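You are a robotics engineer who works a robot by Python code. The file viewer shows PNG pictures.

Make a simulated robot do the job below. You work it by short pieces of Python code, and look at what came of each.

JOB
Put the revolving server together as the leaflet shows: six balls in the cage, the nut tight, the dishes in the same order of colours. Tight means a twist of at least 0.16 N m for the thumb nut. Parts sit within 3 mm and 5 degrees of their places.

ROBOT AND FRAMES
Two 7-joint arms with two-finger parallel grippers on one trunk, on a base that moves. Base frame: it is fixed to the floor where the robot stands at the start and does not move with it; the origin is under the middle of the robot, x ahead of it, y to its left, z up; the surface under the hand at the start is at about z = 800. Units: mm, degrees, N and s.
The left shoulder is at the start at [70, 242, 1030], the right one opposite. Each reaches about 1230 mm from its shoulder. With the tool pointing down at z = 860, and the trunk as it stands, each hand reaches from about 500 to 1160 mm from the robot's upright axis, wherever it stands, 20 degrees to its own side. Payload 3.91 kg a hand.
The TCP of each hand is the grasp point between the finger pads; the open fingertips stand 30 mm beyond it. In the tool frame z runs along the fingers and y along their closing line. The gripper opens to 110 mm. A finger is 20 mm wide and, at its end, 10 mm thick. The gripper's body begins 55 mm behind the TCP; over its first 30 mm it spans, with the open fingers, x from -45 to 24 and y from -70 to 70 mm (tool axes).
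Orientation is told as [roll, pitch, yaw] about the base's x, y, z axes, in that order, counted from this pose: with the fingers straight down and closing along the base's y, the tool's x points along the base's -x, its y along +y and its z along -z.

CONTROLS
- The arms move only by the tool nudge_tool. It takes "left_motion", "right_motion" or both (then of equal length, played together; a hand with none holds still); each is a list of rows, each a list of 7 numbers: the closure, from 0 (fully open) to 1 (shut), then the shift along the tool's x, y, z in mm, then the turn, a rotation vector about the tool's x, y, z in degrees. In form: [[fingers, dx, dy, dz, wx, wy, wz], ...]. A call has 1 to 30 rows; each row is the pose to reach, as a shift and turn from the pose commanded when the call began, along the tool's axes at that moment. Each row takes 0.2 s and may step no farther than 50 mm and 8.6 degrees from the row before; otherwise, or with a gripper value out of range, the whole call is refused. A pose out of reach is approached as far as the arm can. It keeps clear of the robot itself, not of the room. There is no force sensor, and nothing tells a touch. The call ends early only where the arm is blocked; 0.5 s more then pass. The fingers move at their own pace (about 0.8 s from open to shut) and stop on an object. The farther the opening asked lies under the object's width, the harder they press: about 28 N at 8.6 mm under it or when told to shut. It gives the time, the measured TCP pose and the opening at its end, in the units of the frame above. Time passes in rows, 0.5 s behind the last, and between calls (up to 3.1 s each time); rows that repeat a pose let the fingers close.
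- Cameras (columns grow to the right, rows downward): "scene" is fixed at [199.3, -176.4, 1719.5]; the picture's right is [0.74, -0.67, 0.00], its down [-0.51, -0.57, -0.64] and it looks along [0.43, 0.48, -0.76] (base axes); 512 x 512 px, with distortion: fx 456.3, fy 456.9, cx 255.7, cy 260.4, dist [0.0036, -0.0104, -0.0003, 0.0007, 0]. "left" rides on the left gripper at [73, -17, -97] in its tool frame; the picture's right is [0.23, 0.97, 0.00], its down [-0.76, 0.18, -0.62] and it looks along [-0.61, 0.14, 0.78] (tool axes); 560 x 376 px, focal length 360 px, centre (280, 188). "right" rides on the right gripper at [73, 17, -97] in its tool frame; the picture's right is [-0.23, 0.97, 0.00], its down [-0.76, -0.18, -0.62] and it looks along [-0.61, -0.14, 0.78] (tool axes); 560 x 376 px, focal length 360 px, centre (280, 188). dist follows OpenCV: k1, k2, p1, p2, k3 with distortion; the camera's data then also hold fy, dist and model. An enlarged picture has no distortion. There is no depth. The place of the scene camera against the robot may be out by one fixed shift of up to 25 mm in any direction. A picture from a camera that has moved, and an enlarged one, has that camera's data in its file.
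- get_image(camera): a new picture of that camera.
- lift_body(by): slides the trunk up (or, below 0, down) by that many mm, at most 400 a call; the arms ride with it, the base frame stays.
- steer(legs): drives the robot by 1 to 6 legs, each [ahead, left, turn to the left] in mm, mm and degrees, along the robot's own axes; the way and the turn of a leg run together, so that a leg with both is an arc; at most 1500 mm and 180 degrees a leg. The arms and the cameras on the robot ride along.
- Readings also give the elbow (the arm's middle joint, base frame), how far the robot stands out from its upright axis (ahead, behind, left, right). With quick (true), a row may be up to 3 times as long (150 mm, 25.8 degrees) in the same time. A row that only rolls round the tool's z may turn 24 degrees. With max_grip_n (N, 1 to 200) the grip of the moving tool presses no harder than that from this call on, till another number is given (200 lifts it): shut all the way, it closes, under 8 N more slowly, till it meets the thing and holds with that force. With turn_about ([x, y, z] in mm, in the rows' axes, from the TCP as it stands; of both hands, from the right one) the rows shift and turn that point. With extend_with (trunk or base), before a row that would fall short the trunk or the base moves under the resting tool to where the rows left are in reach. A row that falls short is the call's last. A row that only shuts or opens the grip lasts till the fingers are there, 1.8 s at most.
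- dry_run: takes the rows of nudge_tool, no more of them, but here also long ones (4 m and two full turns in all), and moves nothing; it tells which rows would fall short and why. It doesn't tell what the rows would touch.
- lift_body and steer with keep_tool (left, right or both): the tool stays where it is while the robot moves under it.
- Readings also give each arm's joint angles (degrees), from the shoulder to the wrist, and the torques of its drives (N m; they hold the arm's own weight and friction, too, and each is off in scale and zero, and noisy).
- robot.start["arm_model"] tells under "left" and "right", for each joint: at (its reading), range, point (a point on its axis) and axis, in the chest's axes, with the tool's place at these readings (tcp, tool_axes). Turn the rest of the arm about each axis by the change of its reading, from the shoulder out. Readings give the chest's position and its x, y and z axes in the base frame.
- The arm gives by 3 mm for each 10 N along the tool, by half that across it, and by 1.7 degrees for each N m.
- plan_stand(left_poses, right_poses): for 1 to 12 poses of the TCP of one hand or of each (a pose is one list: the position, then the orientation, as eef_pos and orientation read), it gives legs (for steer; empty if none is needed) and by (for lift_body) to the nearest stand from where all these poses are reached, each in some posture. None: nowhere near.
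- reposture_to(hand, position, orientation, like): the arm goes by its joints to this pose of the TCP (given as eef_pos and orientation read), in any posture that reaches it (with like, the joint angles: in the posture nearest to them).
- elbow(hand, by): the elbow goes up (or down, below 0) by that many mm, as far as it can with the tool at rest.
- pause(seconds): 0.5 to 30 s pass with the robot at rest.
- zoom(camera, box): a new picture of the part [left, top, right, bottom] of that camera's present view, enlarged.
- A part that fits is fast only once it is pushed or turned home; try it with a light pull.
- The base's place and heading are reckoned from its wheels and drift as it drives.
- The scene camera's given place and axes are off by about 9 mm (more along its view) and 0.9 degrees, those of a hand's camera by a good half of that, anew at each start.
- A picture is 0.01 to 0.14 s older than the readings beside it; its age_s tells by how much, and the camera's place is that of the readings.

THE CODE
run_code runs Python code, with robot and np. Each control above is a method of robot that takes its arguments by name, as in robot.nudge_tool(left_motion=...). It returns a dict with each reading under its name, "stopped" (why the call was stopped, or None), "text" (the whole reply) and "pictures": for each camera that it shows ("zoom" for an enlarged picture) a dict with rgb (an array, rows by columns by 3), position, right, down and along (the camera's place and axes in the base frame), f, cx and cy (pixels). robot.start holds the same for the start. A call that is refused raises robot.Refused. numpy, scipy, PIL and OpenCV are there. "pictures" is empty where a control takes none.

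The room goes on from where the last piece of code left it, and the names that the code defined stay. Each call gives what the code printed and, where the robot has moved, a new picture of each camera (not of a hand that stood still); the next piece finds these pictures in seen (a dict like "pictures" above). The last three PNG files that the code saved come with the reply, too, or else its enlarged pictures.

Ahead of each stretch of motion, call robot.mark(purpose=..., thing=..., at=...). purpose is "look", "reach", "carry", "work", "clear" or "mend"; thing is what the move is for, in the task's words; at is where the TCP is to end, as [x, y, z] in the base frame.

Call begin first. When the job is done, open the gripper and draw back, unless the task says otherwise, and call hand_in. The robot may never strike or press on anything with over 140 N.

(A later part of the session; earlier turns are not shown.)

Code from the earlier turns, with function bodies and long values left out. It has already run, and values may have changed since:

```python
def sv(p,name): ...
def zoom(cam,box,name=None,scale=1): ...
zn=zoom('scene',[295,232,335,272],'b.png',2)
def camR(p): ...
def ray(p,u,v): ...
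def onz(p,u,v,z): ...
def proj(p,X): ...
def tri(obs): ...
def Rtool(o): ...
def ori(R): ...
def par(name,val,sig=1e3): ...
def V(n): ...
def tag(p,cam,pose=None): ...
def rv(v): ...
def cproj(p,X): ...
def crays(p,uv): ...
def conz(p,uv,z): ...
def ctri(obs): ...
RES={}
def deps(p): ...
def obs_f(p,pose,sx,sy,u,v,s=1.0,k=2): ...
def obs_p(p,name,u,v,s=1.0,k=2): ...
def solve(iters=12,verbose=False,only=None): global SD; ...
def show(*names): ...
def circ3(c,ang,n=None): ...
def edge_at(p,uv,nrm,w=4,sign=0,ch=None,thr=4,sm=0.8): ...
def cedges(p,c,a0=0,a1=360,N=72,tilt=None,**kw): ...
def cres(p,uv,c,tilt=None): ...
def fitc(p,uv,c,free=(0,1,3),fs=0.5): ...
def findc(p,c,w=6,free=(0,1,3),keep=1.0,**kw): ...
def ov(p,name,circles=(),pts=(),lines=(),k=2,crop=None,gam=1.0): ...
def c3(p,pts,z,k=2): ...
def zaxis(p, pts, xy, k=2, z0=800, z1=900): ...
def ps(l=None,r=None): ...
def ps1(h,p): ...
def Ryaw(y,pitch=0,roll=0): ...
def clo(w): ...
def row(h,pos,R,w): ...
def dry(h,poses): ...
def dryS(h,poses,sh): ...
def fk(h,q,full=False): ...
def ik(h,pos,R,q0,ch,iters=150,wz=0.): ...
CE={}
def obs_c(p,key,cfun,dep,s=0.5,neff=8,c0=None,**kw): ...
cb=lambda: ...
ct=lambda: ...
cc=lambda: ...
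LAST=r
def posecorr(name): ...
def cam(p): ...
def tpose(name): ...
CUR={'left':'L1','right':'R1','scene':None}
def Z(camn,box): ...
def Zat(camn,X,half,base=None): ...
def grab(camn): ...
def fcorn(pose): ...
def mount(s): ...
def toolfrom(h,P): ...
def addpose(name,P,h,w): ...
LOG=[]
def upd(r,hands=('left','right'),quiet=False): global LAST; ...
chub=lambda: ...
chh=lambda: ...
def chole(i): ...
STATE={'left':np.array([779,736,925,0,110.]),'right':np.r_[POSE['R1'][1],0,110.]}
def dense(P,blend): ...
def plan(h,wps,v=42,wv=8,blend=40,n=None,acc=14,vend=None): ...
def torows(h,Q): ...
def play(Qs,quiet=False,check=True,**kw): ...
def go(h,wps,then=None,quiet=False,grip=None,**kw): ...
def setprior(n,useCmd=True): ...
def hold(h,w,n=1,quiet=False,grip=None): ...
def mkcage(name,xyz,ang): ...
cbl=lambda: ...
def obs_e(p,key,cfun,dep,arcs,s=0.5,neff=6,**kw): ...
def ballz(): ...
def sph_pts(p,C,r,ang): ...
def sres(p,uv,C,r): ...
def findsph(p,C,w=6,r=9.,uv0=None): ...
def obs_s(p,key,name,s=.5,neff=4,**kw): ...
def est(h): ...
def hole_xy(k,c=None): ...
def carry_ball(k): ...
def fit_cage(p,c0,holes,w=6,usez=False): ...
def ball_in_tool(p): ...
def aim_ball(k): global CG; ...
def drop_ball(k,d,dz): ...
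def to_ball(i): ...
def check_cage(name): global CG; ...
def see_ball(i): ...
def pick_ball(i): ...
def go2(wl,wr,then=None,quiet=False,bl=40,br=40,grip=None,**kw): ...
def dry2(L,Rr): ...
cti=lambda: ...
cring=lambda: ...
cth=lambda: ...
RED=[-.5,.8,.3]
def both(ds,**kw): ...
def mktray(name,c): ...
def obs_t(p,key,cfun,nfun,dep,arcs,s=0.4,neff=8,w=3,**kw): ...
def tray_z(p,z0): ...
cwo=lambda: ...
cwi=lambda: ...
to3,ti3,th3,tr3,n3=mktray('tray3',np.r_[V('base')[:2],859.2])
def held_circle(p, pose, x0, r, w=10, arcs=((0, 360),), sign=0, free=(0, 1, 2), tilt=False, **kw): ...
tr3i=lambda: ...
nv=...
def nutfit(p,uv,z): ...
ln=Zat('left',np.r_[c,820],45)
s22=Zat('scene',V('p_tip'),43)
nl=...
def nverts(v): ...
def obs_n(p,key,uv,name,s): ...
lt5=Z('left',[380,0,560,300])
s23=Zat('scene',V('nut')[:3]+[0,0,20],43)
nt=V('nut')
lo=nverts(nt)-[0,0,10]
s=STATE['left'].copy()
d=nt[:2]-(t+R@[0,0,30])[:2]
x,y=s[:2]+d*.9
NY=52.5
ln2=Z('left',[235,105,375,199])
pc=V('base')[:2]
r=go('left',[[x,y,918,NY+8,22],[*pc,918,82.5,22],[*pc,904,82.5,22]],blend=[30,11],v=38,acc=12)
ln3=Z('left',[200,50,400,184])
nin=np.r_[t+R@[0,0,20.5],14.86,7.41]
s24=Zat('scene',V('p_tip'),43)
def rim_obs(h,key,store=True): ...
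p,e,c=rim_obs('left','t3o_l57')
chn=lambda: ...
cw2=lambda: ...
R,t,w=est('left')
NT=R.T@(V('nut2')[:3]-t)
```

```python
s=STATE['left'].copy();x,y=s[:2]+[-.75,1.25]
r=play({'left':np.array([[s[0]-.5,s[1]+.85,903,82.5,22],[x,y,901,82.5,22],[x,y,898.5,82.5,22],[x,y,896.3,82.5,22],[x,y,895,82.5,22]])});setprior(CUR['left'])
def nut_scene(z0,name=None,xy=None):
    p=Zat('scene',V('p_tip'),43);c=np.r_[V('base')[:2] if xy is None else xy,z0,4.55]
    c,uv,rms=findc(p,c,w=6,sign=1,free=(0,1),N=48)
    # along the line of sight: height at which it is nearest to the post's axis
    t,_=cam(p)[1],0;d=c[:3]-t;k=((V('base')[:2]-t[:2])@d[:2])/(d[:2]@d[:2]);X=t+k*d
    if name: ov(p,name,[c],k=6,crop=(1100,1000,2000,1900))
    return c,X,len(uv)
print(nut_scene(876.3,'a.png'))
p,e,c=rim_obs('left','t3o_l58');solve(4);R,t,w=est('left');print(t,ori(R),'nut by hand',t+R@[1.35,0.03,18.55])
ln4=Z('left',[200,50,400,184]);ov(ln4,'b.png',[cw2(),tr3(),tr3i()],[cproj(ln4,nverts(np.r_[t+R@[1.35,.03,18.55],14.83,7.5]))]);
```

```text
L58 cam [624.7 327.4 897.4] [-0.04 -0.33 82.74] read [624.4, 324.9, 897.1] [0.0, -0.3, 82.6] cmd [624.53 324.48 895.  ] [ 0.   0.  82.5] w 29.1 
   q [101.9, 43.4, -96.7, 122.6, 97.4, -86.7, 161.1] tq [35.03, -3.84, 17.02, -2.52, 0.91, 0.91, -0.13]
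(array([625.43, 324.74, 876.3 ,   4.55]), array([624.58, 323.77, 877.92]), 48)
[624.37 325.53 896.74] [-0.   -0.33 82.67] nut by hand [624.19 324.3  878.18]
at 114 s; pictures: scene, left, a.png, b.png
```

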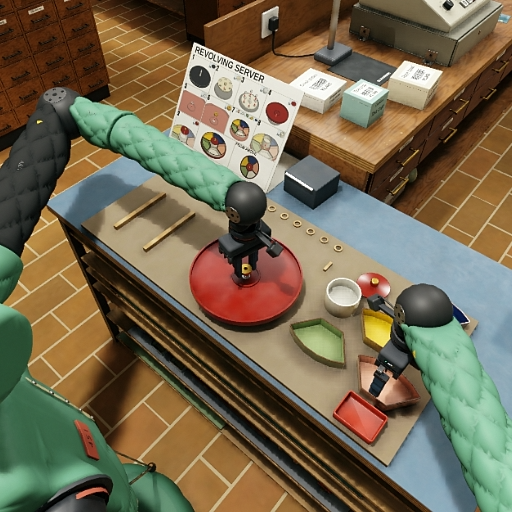

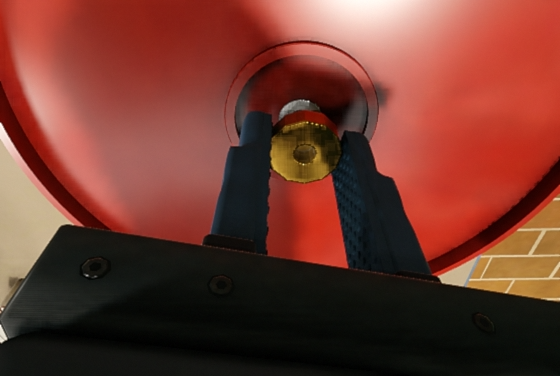

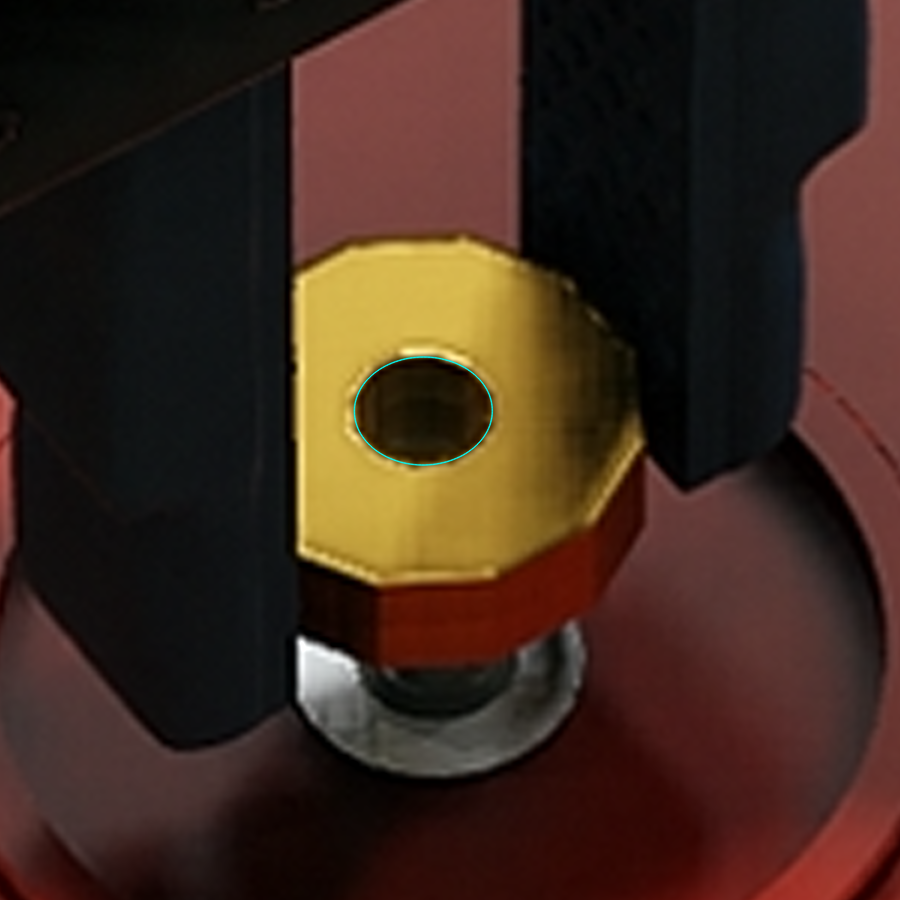

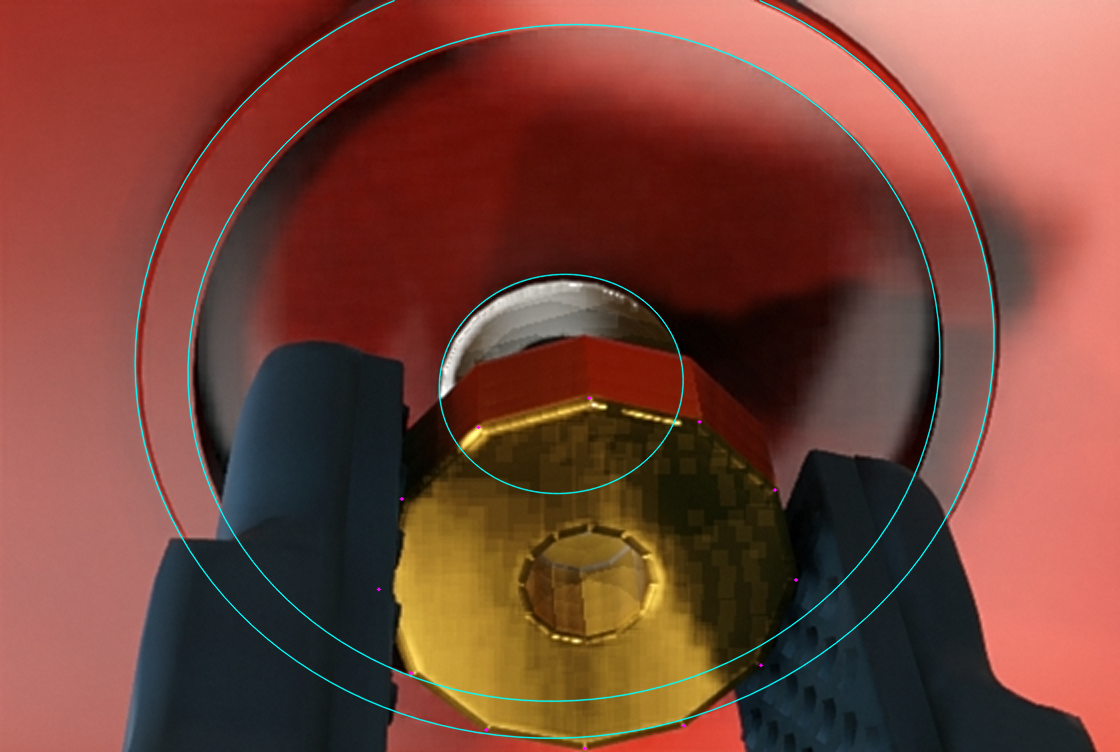

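```python
ECC=np.array([1.35,0.03,0])
s=STATE['left'].copy();nc=s[:2]+(Ryaw(s[3])@ECC)[:2]+[.5,-.45];print(nc)
def arc(nc,y0,y1,z0,z1,w,step=8.3,ecc=ECC):
    n=int(np.ceil(abs(y1-y0)/step));return np.array([np.r_[nc-(Ryaw(y)@ecc)[:2],z,y,w] for y,z in zip(np.linspace(y0,y1,n+1)[1:],np.linspace(z0,z1,n+1)[1:])])
robot.mark(purpose='work',thing='thumb nut',at=[*pc,884])
Q=np.vstack([np.r_[nc-(Ryaw(82.5)@ECC)[:2],895,82.5,22],arc(nc,82.5,52.5,895,894.6,22,step=6)])
r=play({'left':Q});setprior(CUR['left'])
print(nut_scene(877,'a.png'))
p,e,c=rim_obs('left','t3o_l59');solve(4);R,t,w=est('left');print(t,ori(R),'nut by hand',t+R@[1.35,0.03,18.55])
ln4=Z('left',[200,50,400,184]);ov(ln4,'b.png',[cw2(),tr3(),tr3i()],[cproj(ln4,nverts(np.r_[t+R@[1.35,.03,18.55],14.83,7.5]))]);
```

```text
[624.83 322.7 ]
L59 cam [625.45 325.62 895.77] [ 0.11 -0.03 52.32] read [626.7, 324.3, 894.9] [0.0, 0.0, 52.3] cmd [625.67 323.75 894.6 ] [ 0.   0.  52.5] w 29.1 
   q [101.0, 43.4, -95.6, 122.4, 97.3, -87.3, 130.9] tq [37.93, -2.47, 19.33, -4.14, 0.01, 0.88, 0.03]
(array([624.52, 322.03, 877.  ,   4.55]), array([625.41, 323.04, 875.29]), 48)
[625.85 324.36 894.71] [ 0.06 -0.01 52.31] nut by hand [624.99 323.32 876.16]
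at 115 s; pictures: scene, left, a.png, b.png
```

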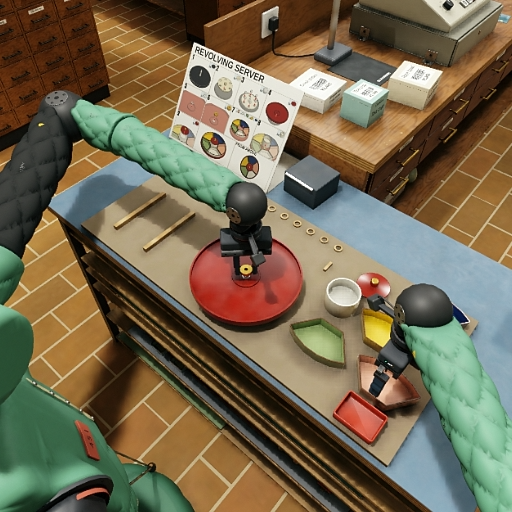

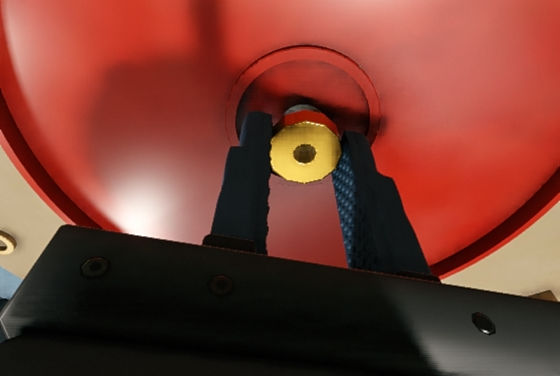

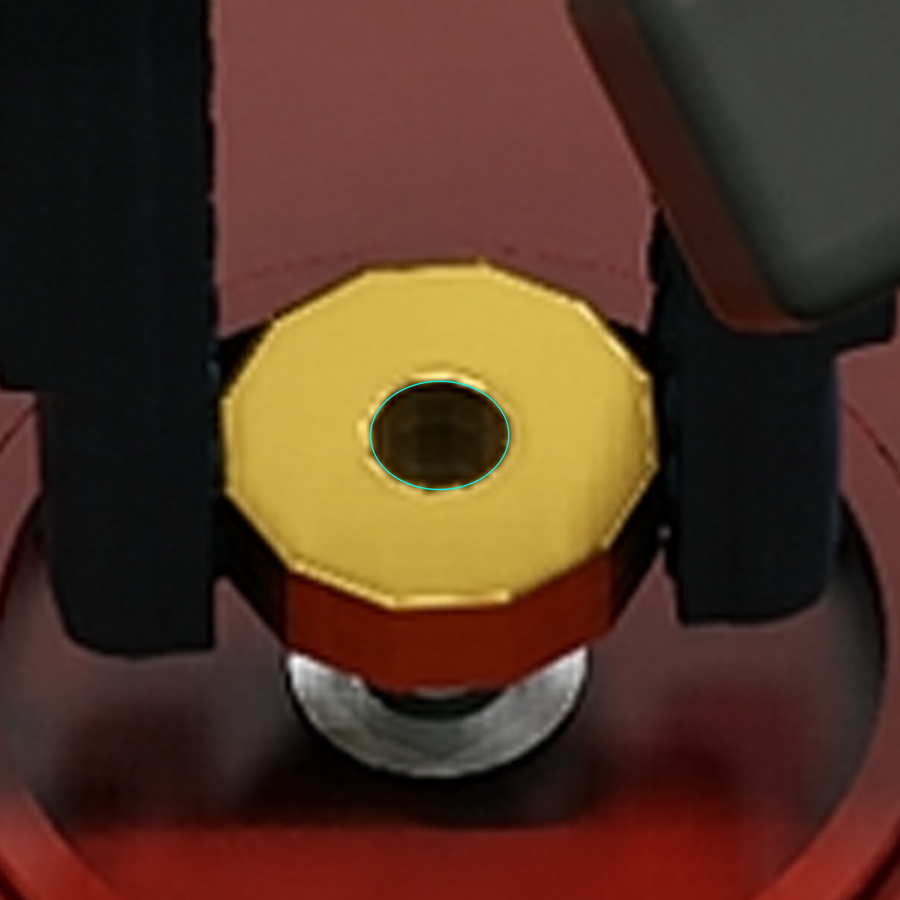

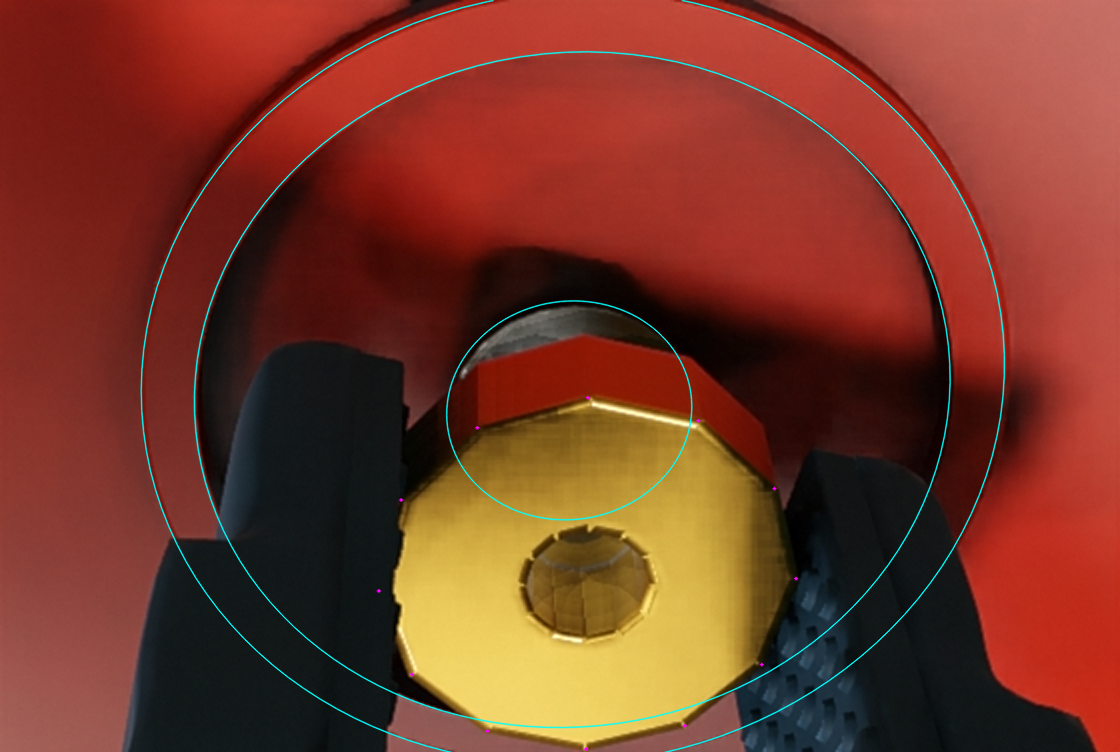

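```python
nc=nc+[.15,0]
Q=np.vstack([arc(nc,52.5,2.5,894.6,892,22,step=8.4),arc(nc,2.5,-187.5,892,891.2,22,step=8.4)]);print(len(Q))
r=play({'left':Q});setprior(CUR['left'])
p,e,c=rim_obs('left','t3o_l60');solve(4);R,t,w=est('left');print(t,ori(R),'nut by hand',t+R@[1.35,0.03,18.55])
print(nut_scene(874,'a.png'))
ln4=Z('left',[200,50,400,184]);ov(ln4,'b.png',[cw2(),tr3(),tr3i()],[cproj(ln4,nverts(np.r_[t+R@[1.35,.03,18.55],14.83,7.5]))]);
```

```text
29
L60 cam [623.51 324.64 890.95] [ -0.08  -0.37 172.61] read [623.5, 323.0, 890.0] [0.0, -0.4, 172.6] cmd [623.64 322.9  891.2 ] [  0.    0.  172.5] w 29.1 
   q [94.7, 43.5, -88.9, 122.6, 94.9, -91.8, -108.1] tq [40.43, -1.94, 21.68, -3.35, -0.61, 0.98, -0.02]
[623.87 323.95 890.14] [ -0.09  -0.37 172.61] nut by hand [625.09 323.79 871.58]
(array([623.69, 321.33, 874.  ,   4.55]), array([625.23, 323.09, 871.03]), 24)
at 121 s; pictures: scene, left, a.png, b.png
```

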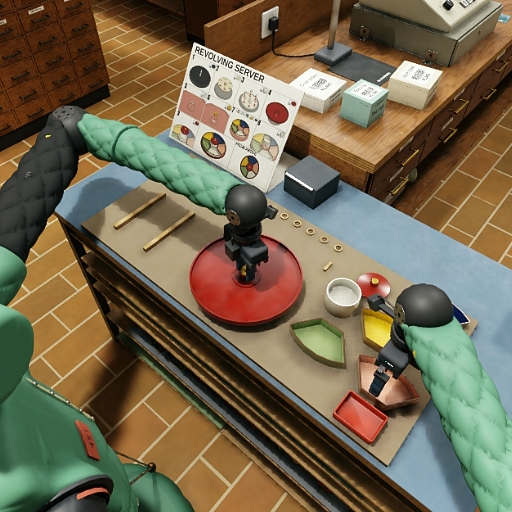

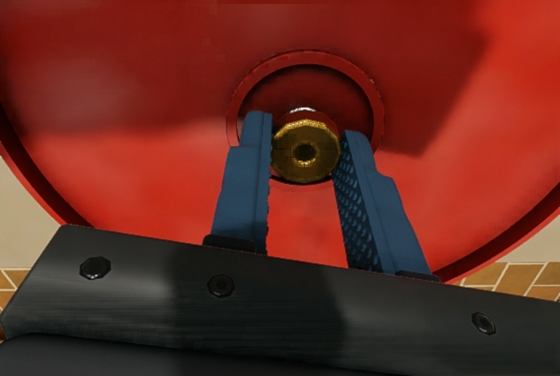

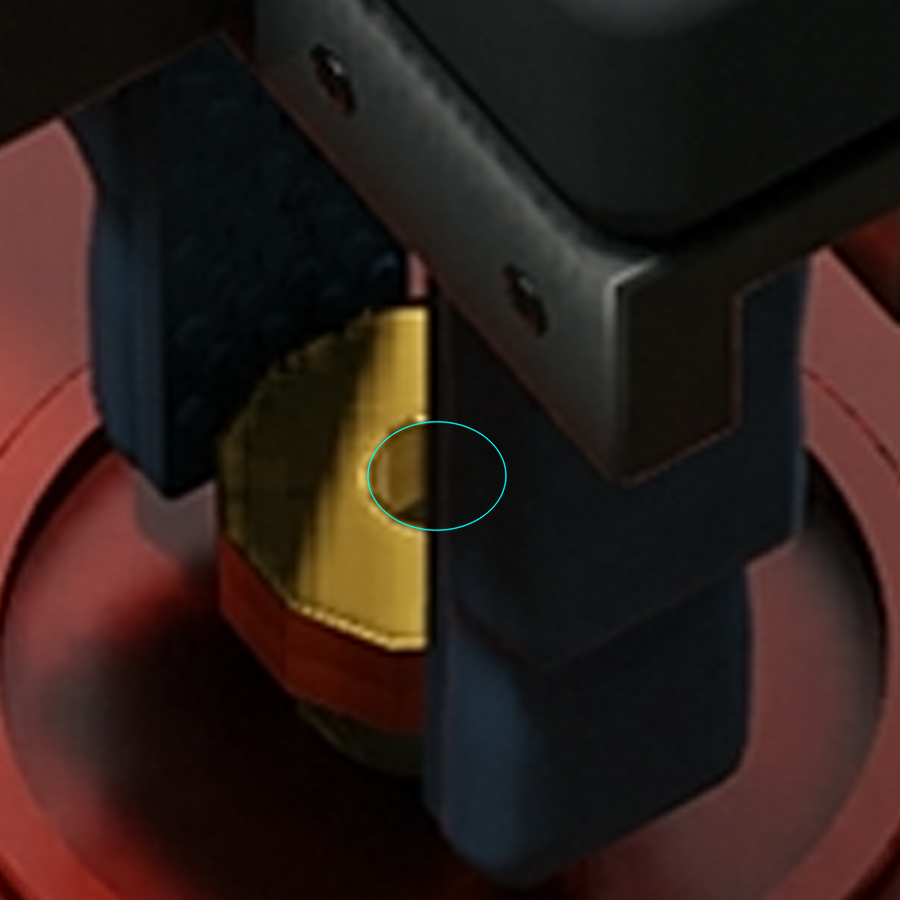

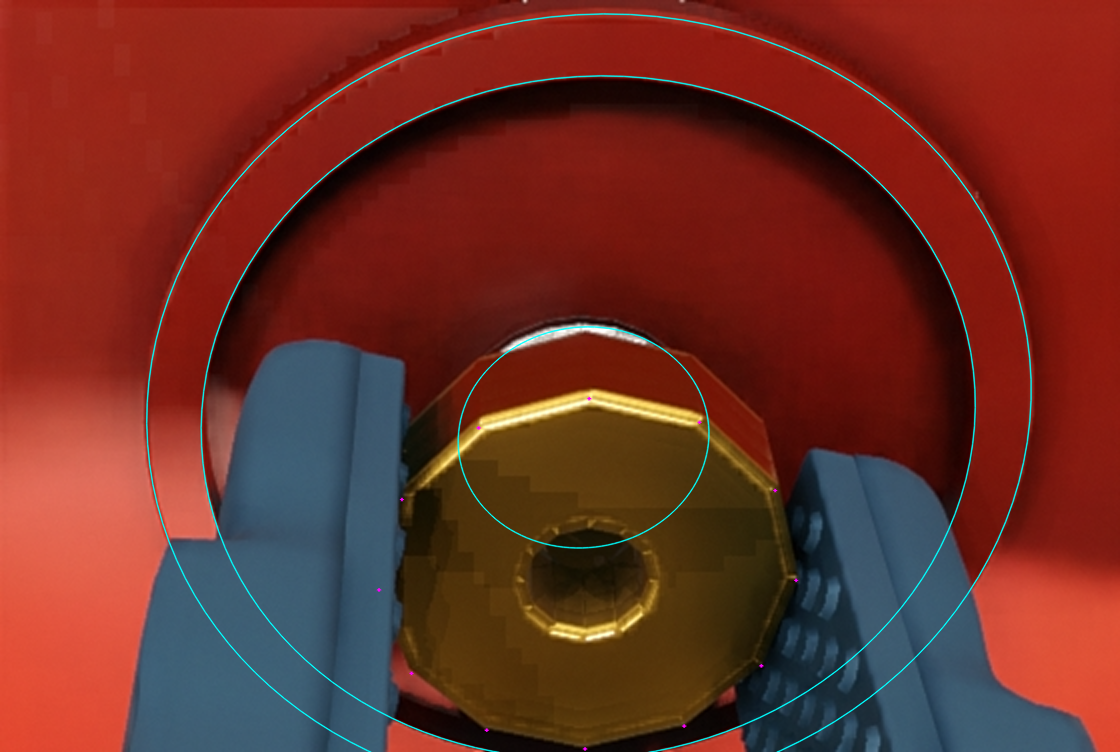

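```python
def roll(y1,w,z1=None,step=23.5):
    s=STATE['left'];n=int(np.ceil(abs(y1-s[3])/step))+1;u=np.linspace(0,1,n+1)[1:]
    T=n;a=1/T; # trapezoid: half steps at both ends
    d=np.ones(n);d[0]=d[-1]=.5;u=np.cumsum(d)/d.sum()
    return np.array([[s[0],s[1],s[2]+(0 if z1 is None else (z1-s[2])*k),s[3]+(y1-s[3])*k,w] for k in u])
s=STATE['left'].copy();NC=np.array([625.0,322.7])
r=play({'left':np.array([np.r_[s[:4],39]])},quiet=True,check=False)
STATE0=STATE['left'].copy();STATE['left']=np.r_[NC,891.0,s[3]-0,39];Q=np.vstack([np.r_[NC,891.0,s[3]+7,39]]);STATE['left']=Q[0].copy();Q=np.vstack([Q,roll(52.5,39)]);STATE['left']=STATE0
r=play({'left':Q});setprior(CUR['left'])
p,e,c=rim_obs('left','t3o_l62');solve(4);R,t,w=est('left');print(t,ori(R))
c,X,n=nut_scene(871,'a.png');print(c,X,n)
ln4=Z('left',[200,50,400,184]);ov(ln4,'b.png',[cw2(),tr3(),tr3i()],[cproj(ln4,nverts(np.r_[V('base')[:2],X[2],14.83,7.5]))]);
```

```text
L62 cam [624.42 322.96 892.54] [ 0.11 -0.08 52.81] read [624.8, 323.0, 890.1] [0.2, 0.1, 52.8] cmd [625.  322.7 891. ] [ 0.   0.  52.5] w 39.1 
   q [101.0, 43.4, -95.9, 122.5, 97.2, -87.0, 131.5] tq [36.57, -2.26, 18.76, -3.64, -0.25, 0.95, -0.13]
[624.51 323.16 891.19] [ 0.19 -0.   52.8 ]
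[625.28 322.97 871.     4.55] [625.33 323.02 870.92] 48
at 125 s; pictures: scene, left, a.png, b.png
```

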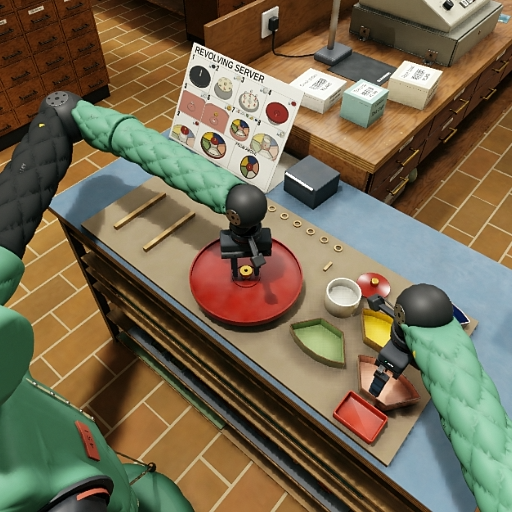

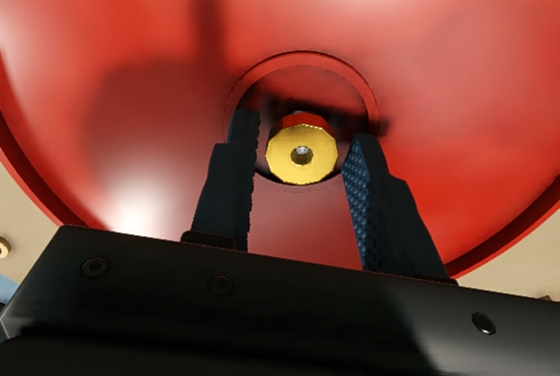

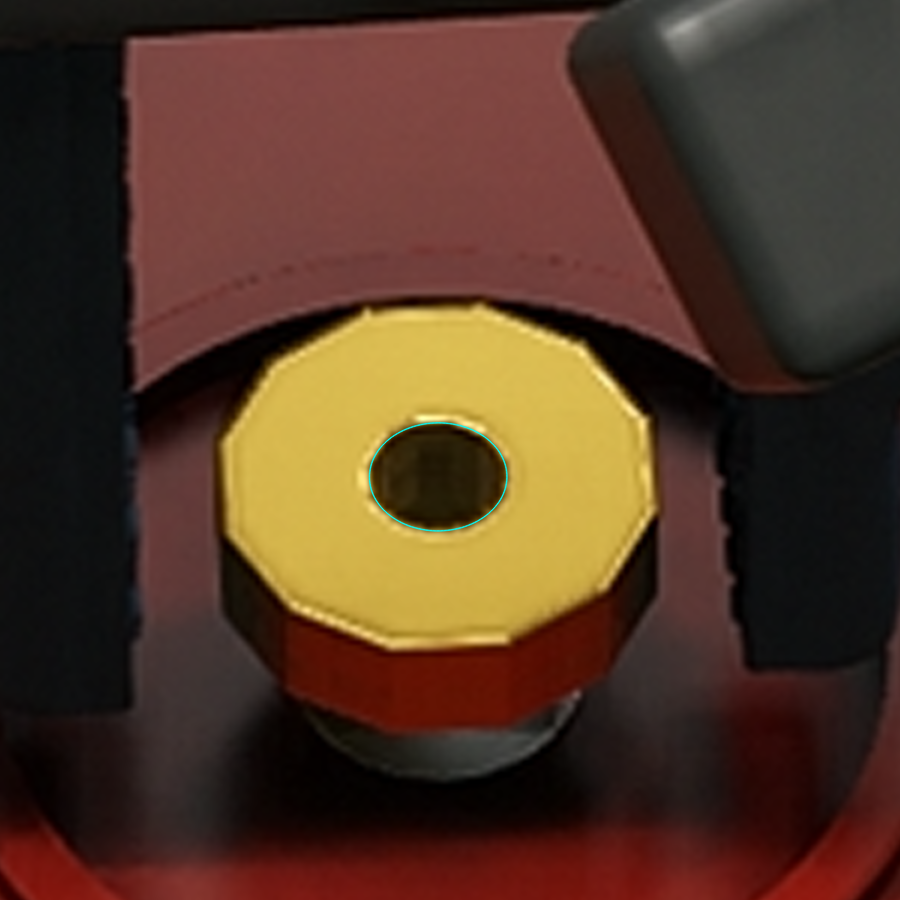

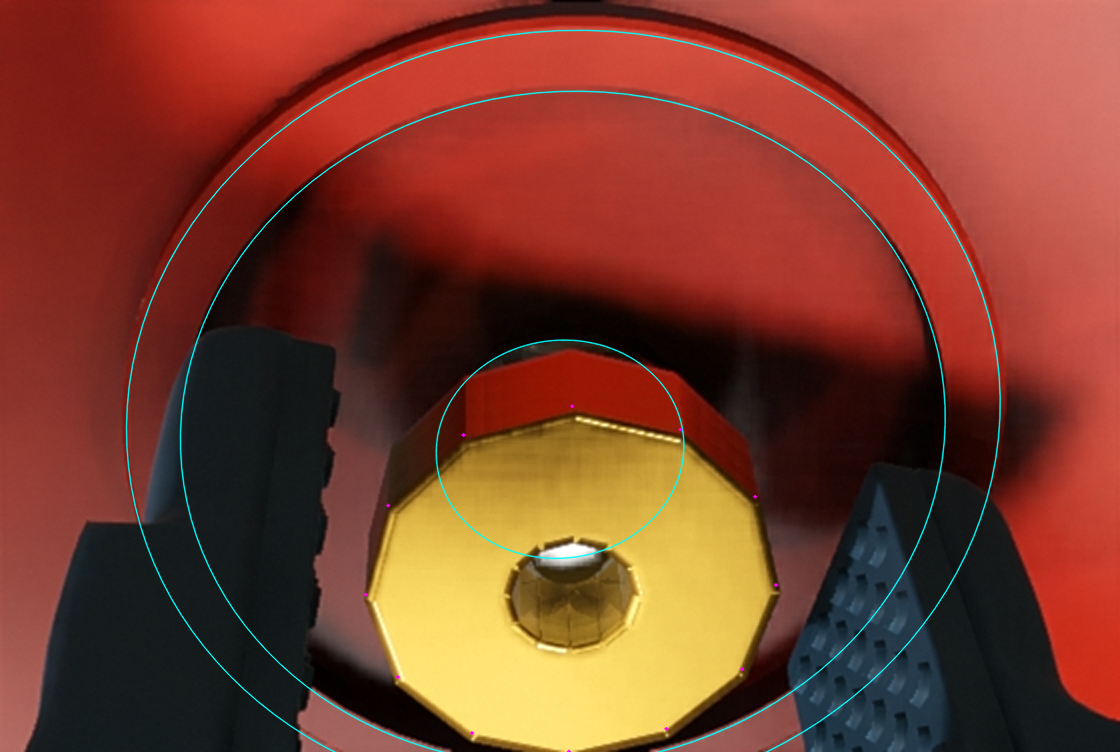

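```python
s=STATE['left'].copy();NC=s[:2]+[.45,.25]
r=play({'left':np.array([np.r_[NC,890.8,52.5,39],np.r_[NC,890.8,52.5,0]])},check=False,max_grip_n=14)
def stroke(y1,z1,step=23.5):
    w=STATE['left'][4]
    try: r=play({'left':roll(y1,w,z1,step)},check=False)
    except robot.Refused as ex:
        print('refused:',ex);r=play({'left':roll(y1,w,None,step)},check=False)
    setprior(CUR['left']);return r
r=stroke(52.5-180,889.0)
print(nut_scene(869,'a.png'))
```

```text
L63 cam [626.05 324.02 891.69] [ 0.03 -0.06 52.77] read [624.4, 321.9, 890.5] [0.1, 0.1, 52.7] cmd [625.45 322.95 890.8 ] [ 0.   0.  52.5] w 28.5 
   q [100.9, 43.3, -95.9, 122.5, 97.0, -87.0, 131.4] tq [37.06, -1.83, 19.25, -4.59, 0.61, 0.17, -0.1]
L64 cam [625.45 324.75 890.07] [   0.2    -0.01 -127.55] read [624.5, 322.2, 890.0] [0.1, 0.0, -127.7] cmd [625.45 322.95 889.  ] [   0.     0.  -127.5] w 27.3 
   q [96.3, 43.6, -90.7, 122.6, 95.2, -90.4, -48.6] tq [36.69, -1.18, 17.87, -2.74, 0.35, 0.08, -0.09]
(array([625.96, 323.76, 869.  ,   4.55]), array([625.32, 323.03, 870.24]), 48)
at 129 s; pictures: scene, left, a.png
```

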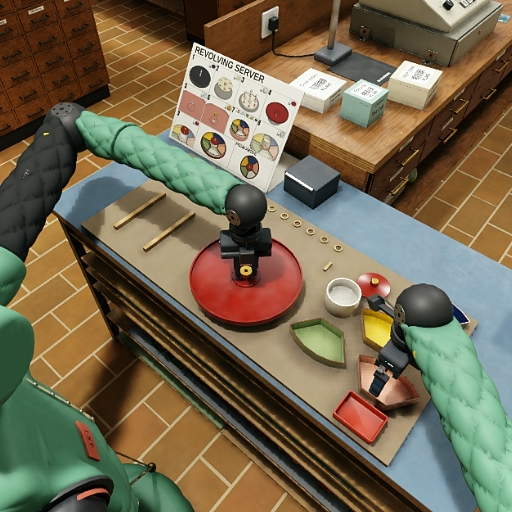

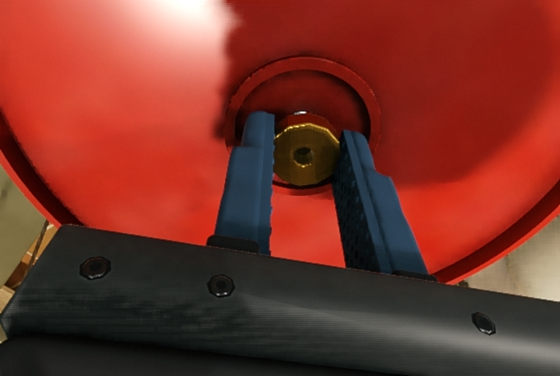

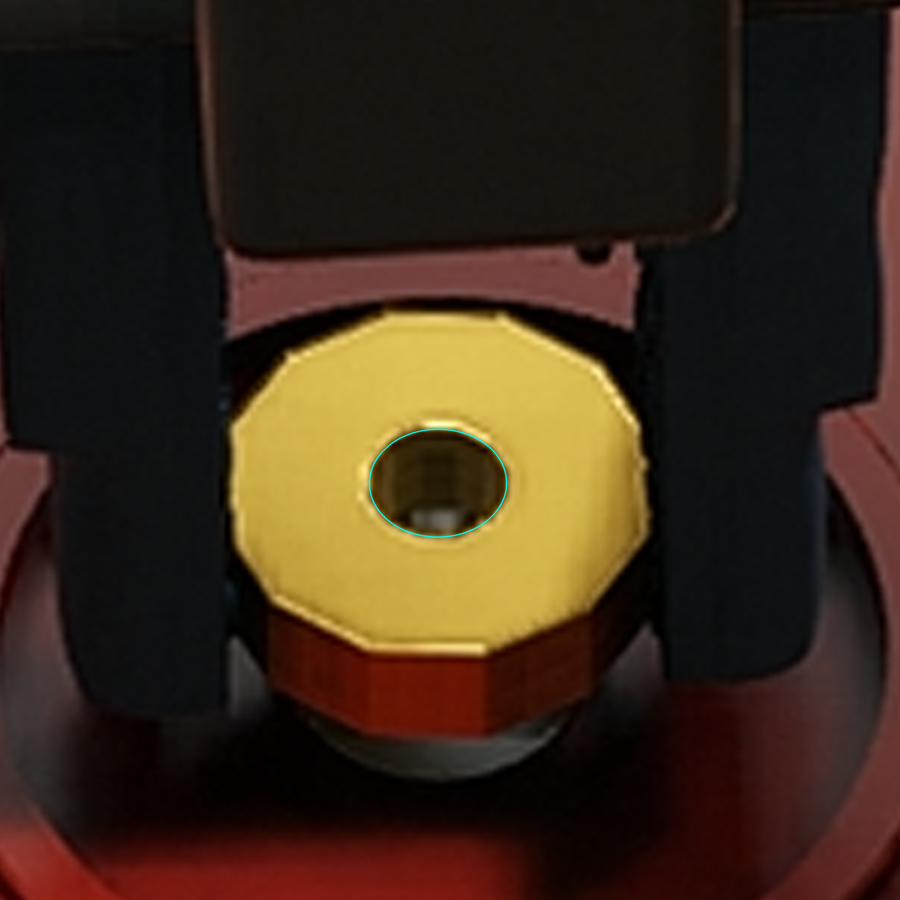

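```python
p,e,c=rim_obs('left','t3o_l64');solve(4);R,t,w=est('left');print(t,ori(R))
ln4=Z('left',[235,100,375,194]);ov(ln4,'b.png',[],[cproj(ln4,nverts(np.r_[V('base')[:2],870.4,14.83,7.5])),cproj(ln4,list(fcorn(CUR['left']).values()))],gam=.6);
```

```text
[625.18 323.23 889.52] [   0.15   -0.   -127.63]
at 129 s; pictures: b.png
```

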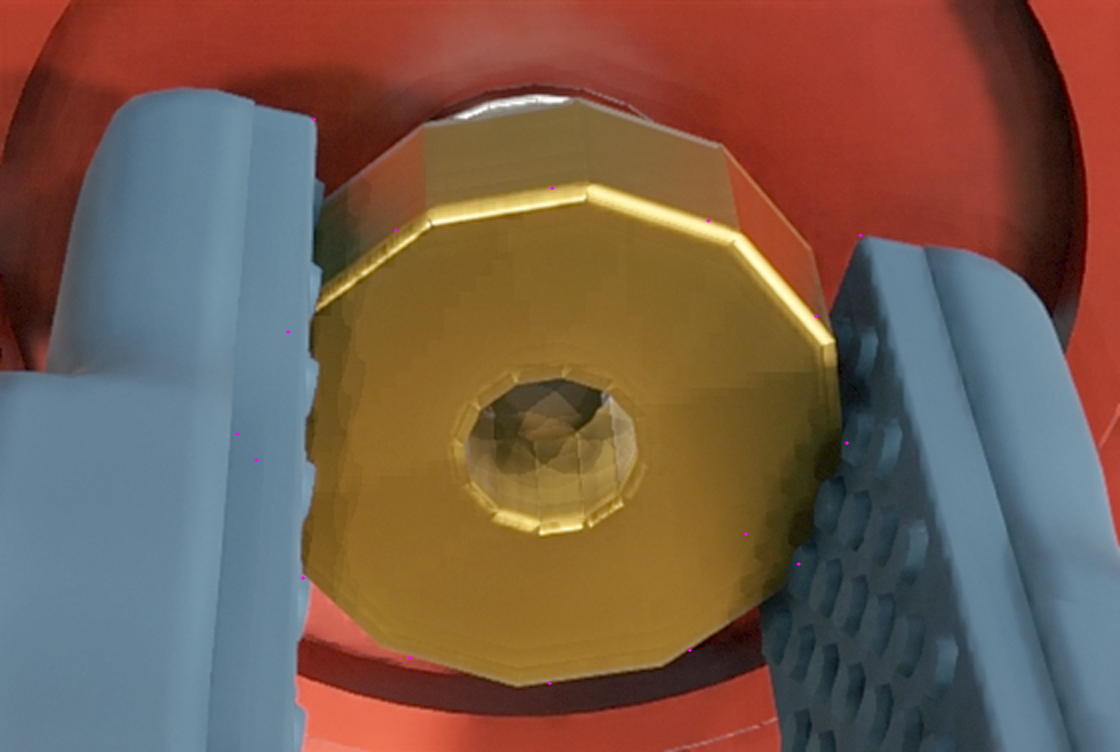

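```python
o=robot.get_image(camera='left');print(o.keys());print(o['text'][:600])
print([ (l[1],round(l[8][6]),l[9][6]) for l in LOG if l[0]=='left'])
```

```text
dict_keys(['stopped', 'text', 'taken', 'pictures'])
taken
[('L2', 29, np.float64(-0.06)), ('L3', 29, np.float64(-0.1)), ('L4', 29, np.float64(-0.09)), ('L5', 79, np.float64(-0.13)), ('L6', 79, np.float64(-0.11)), ('L7', 80, np.float64(-0.12)), ('L8', 79, np.float64(-0.08)), ('L9', 47, np.float64(-0.09)), ('L10', 48, np.float64(-0.15)), ('L11', 75, np.float64(-0.12)), ('L12', 76, np.float64(-0.12)), ('L13', 50, np.float64(0.0)), ('L14', 50, np.float64(-0.12)), ('L15', 82, np.float64(-0.08)), ('L16', 82, np.float64(-0.14)), ('L17', 52, np.float64(-0.1)), ('L18', 52, np.float64(-0.08)), ('L19', 86, np.float64(-0.08)), ('L20', 86, np.float64(0.0)), ('L21', 54, np.float64(-0.17)), ('L22', 54, np.float64(-0.11)), ('L23', 73, np.float64(-0.07)), ('L24', 73, np.float64(-0.08)), ('L25', 56, np.float64(-0.04)), ('L26', 56, np.float64(-0.04)), ('L27', 82, np.float64(-0.15)), ('L28', 82, np.float64(0.02)), ('L29', 58, np.float64(-0.16)), ('L30', 58, np.float64(-0.02)), ('L31', 76, np.float64(0.07)), ('L32', 76, np.float64(-0.14)), ('L33', 47, np.float64(0.03)), ('L35', 47, np.float64(-0.02)), ('L37', 47, np.float64(-0.02)), ('L39', 85, np.float64(0.0)), ('L41', 85, np.float64(0.02)), ('L43', 85, np.float64(0.04)), ('L45', 85, np.float64(-0.03)), ('L47', 73, np.float64(-0.08)), ('L49', 73, np.float64(-0.1)), ('L50', 73, np.float64(-0.13)), ('L51', 94, np.float64(-0.06)), ('L52', 94, np.float64(-0.1)), ('L53', 94, np.float64(-0.05)), ('L54', 94, np.float64(-0.13)), ('L55', 115, np.float64(-0.05)), ('L56', 116, np.float64(-0.14)), ('L57', 161, np.float64(-0.1)), ('L58', 161, np.float64(-0.13)), ('L59', 131, np.float64(0.03)),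 ('L60', -108, np.float64(-0.02)), ('L61', -108, np.float64(-0.04)), ('L62', 132, np.float64(-0.13)), ('L63', 131, np.float64(-0.1)), ('L64', -49, np.float64(-0.09))]
at 129 s; pictures: none, as the robot has not moved
```

```python
def backswing(z,y=82.5):
    s=STATE['left'].copy()
    Q0=np.array([np.r_[s[:4],39]]);STATE['left']=Q0[0].copy();Q=np.vstack([Q0,roll(y,39,z)]);STATE['left']=s
    return Q
def regrip_stroke(ztop,y1=-232.5,grip=12,y0=82.5):
    s=STATE['left'].copy();Q=backswing(ztop+20,y0);Q=np.vstack([Q,np.r_[Q[-1,:4],0]])
    play({'left':Q},check=False,quiet=True,max_grip_n=grip);print(' regrip width',LAST['left_grip_width'])
    r=stroke(y1,ztop+20-1.25*(y0-y1)/360-.1);c,X,n=nut_scene(ztop-1.25*(y0-y1)/360,'a.png');print(' nut top',X,n);return X[2]
r=stroke(-232.5,888.9);c,X,n=nut_scene(869.9,'a.png');print(X,n)
zt=regrip_stroke(869.85)
```

```text
L65 cam [625.68 323.46 889.34] [  0.04  -0.25 127.6 ] read [625.6, 323.2, 890.0] [0.2, -0.1, 127.5] cmd [625.45 322.95 888.9 ] [  0.    0.  127.5] w 27.3 
   q [93.6, 43.5, -88.0, 122.4, 94.3, -92.4, -153.4] tq [37.61, -1.78, 18.41, -4.07, -0.55, 1.18, -0.08]
[625.8  322.6  867.72] 12
 regrip width 27.5
L67 cam [624.67 323.23 889.12] [ -0.16  -0.21 127.39] read [625.2, 322.6, 887.8] [-0.1, -0.3, 127.5] cmd [625.45 322.95 888.66] [  0.    0.  127.5] w 27.4 
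   q [93.4, 43.4, -88.0, 122.5, 93.9, -92.4, -153.4] tq [38.62, -1.66, 20.59, -3.55, -0.69, 1.02, -0.07]
 nut top [625.88 322.53 866.28] 11
at 139 s; pictures: scene, left, a.png
```

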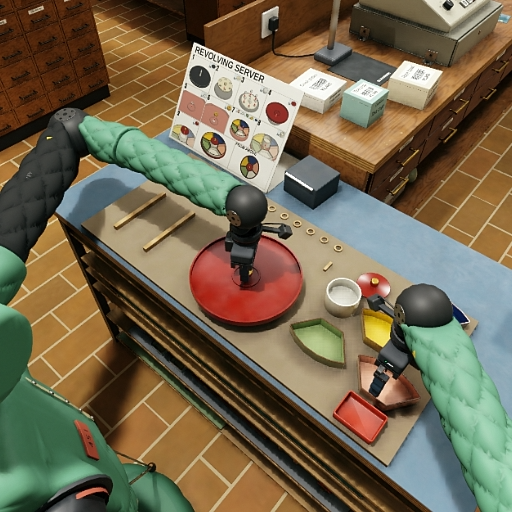

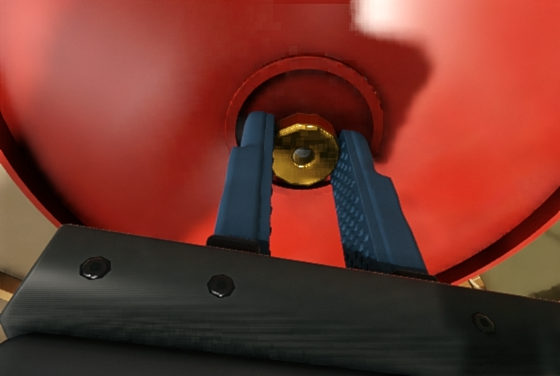

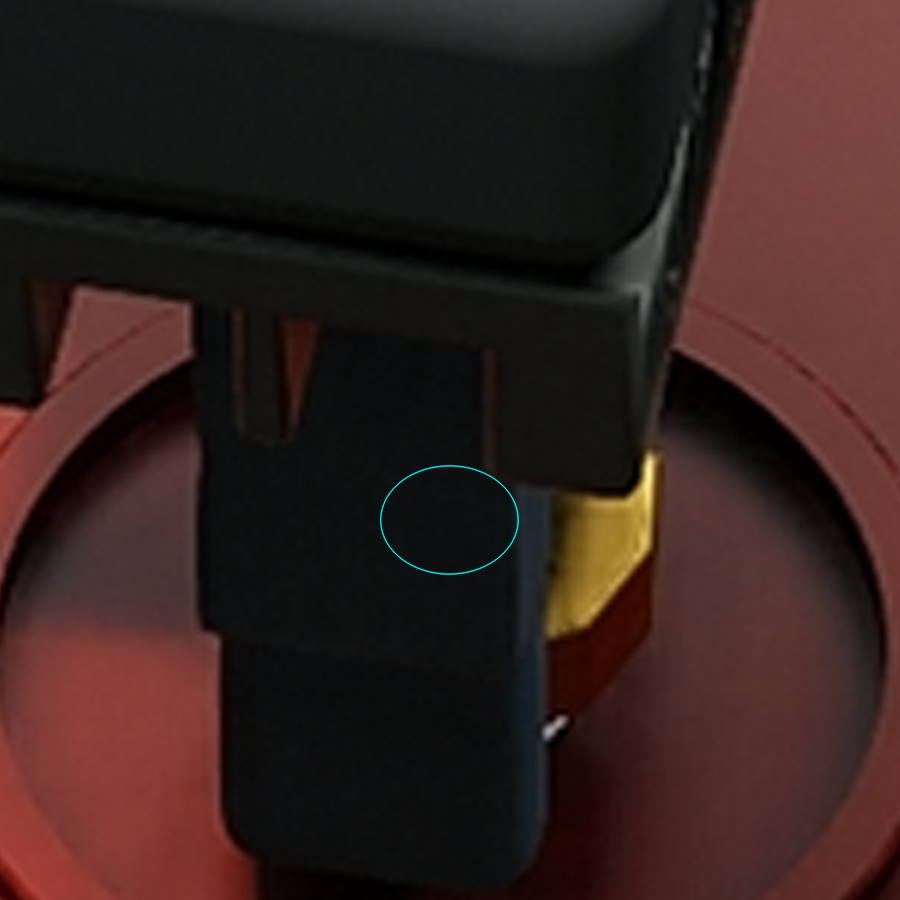

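```python
def regrip(ztop,grip=12,y0=82.5):
    Q=backswing(ztop+20,y0);Q=np.vstack([Q,np.r_[Q[-1,:4],0]])
    play({'left':Q},check=False,max_grip_n=grip);setprior(CUR['left'])
    c,X,n=nut_scene(ztop,'a.png');print(' nut top',X,n);return X[2]
zt=regrip(868.75)
```

```text
L68 cam [625.5  324.08 889.29] [ 0.13 -0.04 82.55] read [625.2, 323.0, 888.1] [0.1, -0.1, 82.5] cmd [625.45 322.95 888.75] [ 0.   0.  82.5] w 27.4 
   q [101.5, 43.3, -96.9, 122.4, 97.2, -86.4, 161.1] tq [36.76, -2.67, 18.78, -3.79, -0.07, 0.91, -0.07]
 nut top [625.34 323.   868.58] 48
at 144 s; pictures: scene, left, a.png
```

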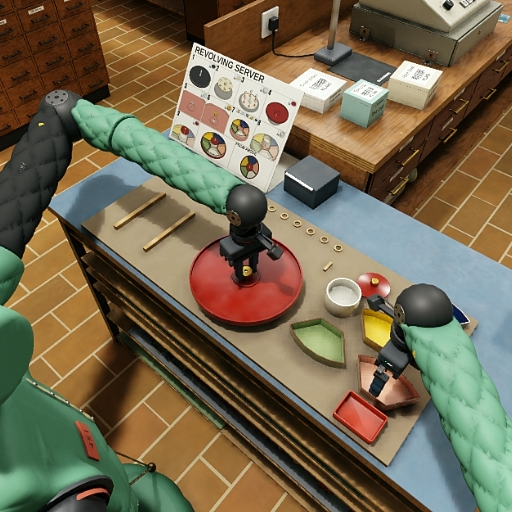

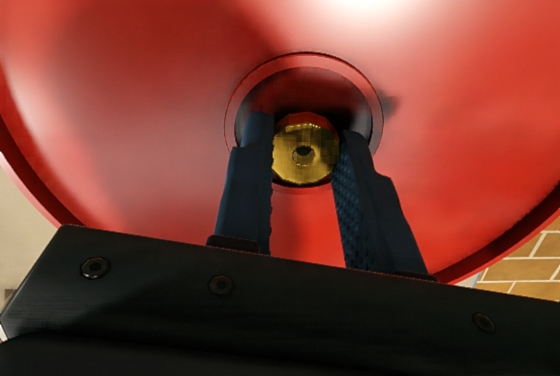

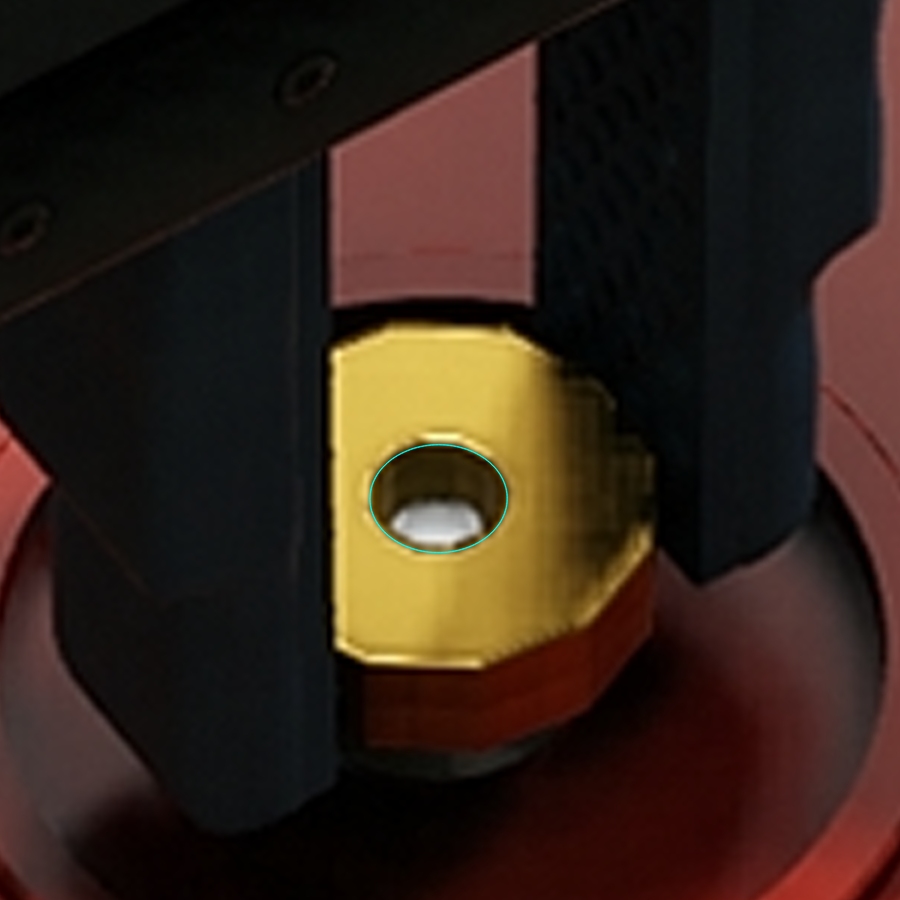

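```python
r=stroke(-232.5,887.5)
zt=regrip(867.45,grip=10)
```

```text
L69 cam [624.8  324.41 888.51] [ -0.24  -0.3  127.5 ] read [624.8, 322.1, 887.4] [-0.2, -0.4, 127.6] cmd [625.45 322.95 887.5 ] [  0.    0.  127.5] w 27.4 
   q [93.8, 43.4, -88.2, 122.4, 94.1, -92.4, -153.2] tq [37.13, -1.81, 19.37, -3.71, -0.51, 1.1, -0.02]
L70 cam [626.04 323.98 887.96] [ 0.14 -0.09 82.51] read [624.9, 322.3, 887.4] [0.1, 0.0, 82.5] cmd [625.45 322.95 887.45] [ 0.   0.  82.5] w 27.4 
   q [101.1, 43.2, -96.8, 122.4, 96.9, -86.5, 161.1] tq [36.52, -3.24, 18.26, -4.39, -0.03, 0.82, -0.1]
 nut top [625.36 322.98 867.44] 48
at 153 s; pictures: scene, a.png
```

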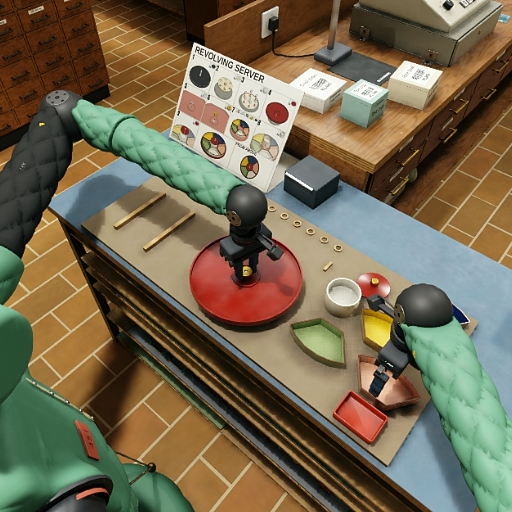

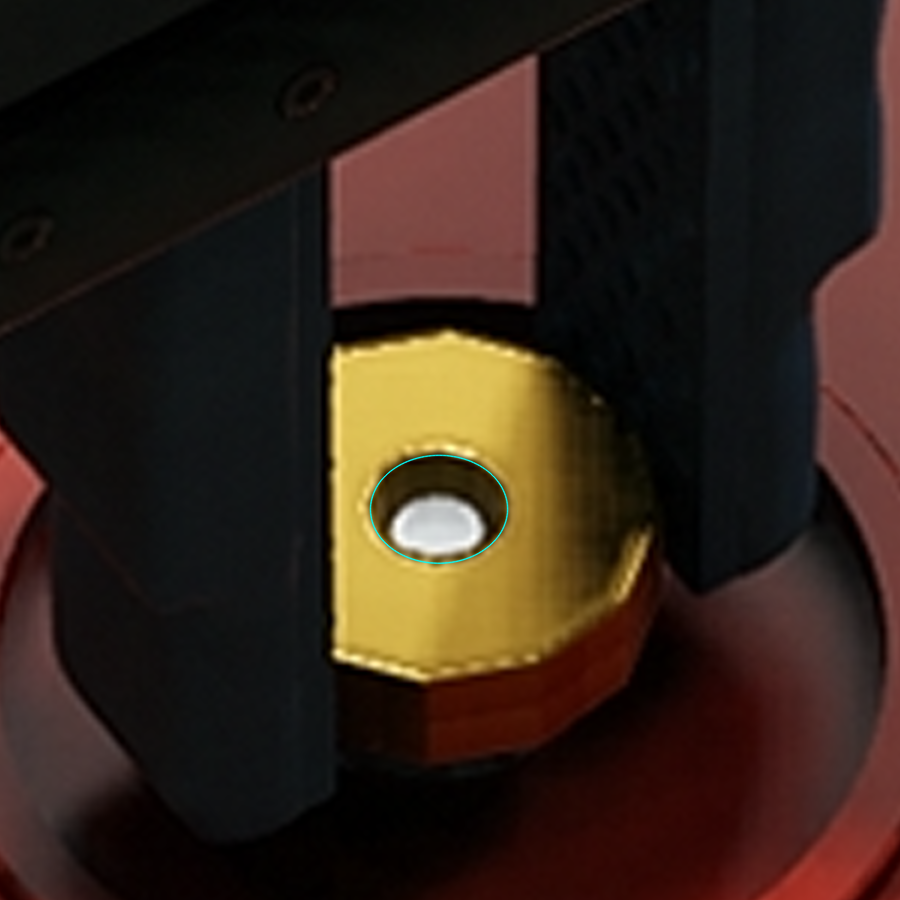

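```python
r=stroke(-232.5,886.4)
lq=Z('left',[245,105,365,186]);ov(lq,'b.png',gam=.7)
zt=regrip(866.35,grip=10)
```

```text
L71 cam [625.58 323.73 888.12] [ -0.06  -0.27 127.25] read [625.2, 323.2, 886.3] [0.0, -0.4, 127.2] cmd [625.45 322.95 886.4 ] [  0.    0.  127.5] w 27.4 
   q [93.7, 43.4, -88.2, 122.4, 94.1, -92.3, -153.6] tq [37.05, -1.47, 19.66, -3.55, -0.78, 1.16, 0.01]
L72 cam [626.07 324.58 887.56] [ 0.15 -0.09 82.48] read [625.3, 323.1, 885.9] [0.3, -0.2, 82.5] cmd [625.45 322.95 886.35] [ 0.   0.  82.5] w 27.4 
   q [100.6, 43.2, -96.6, 122.5, 96.5, -86.5, 161.2] tq [36.92, -2.75, 19.07, -4.58, -0.32, 0.88, -0.04]
 nut top [625.34 323.   866.44] 48
at 162 s; pictures: scene, b.png, a.png
```

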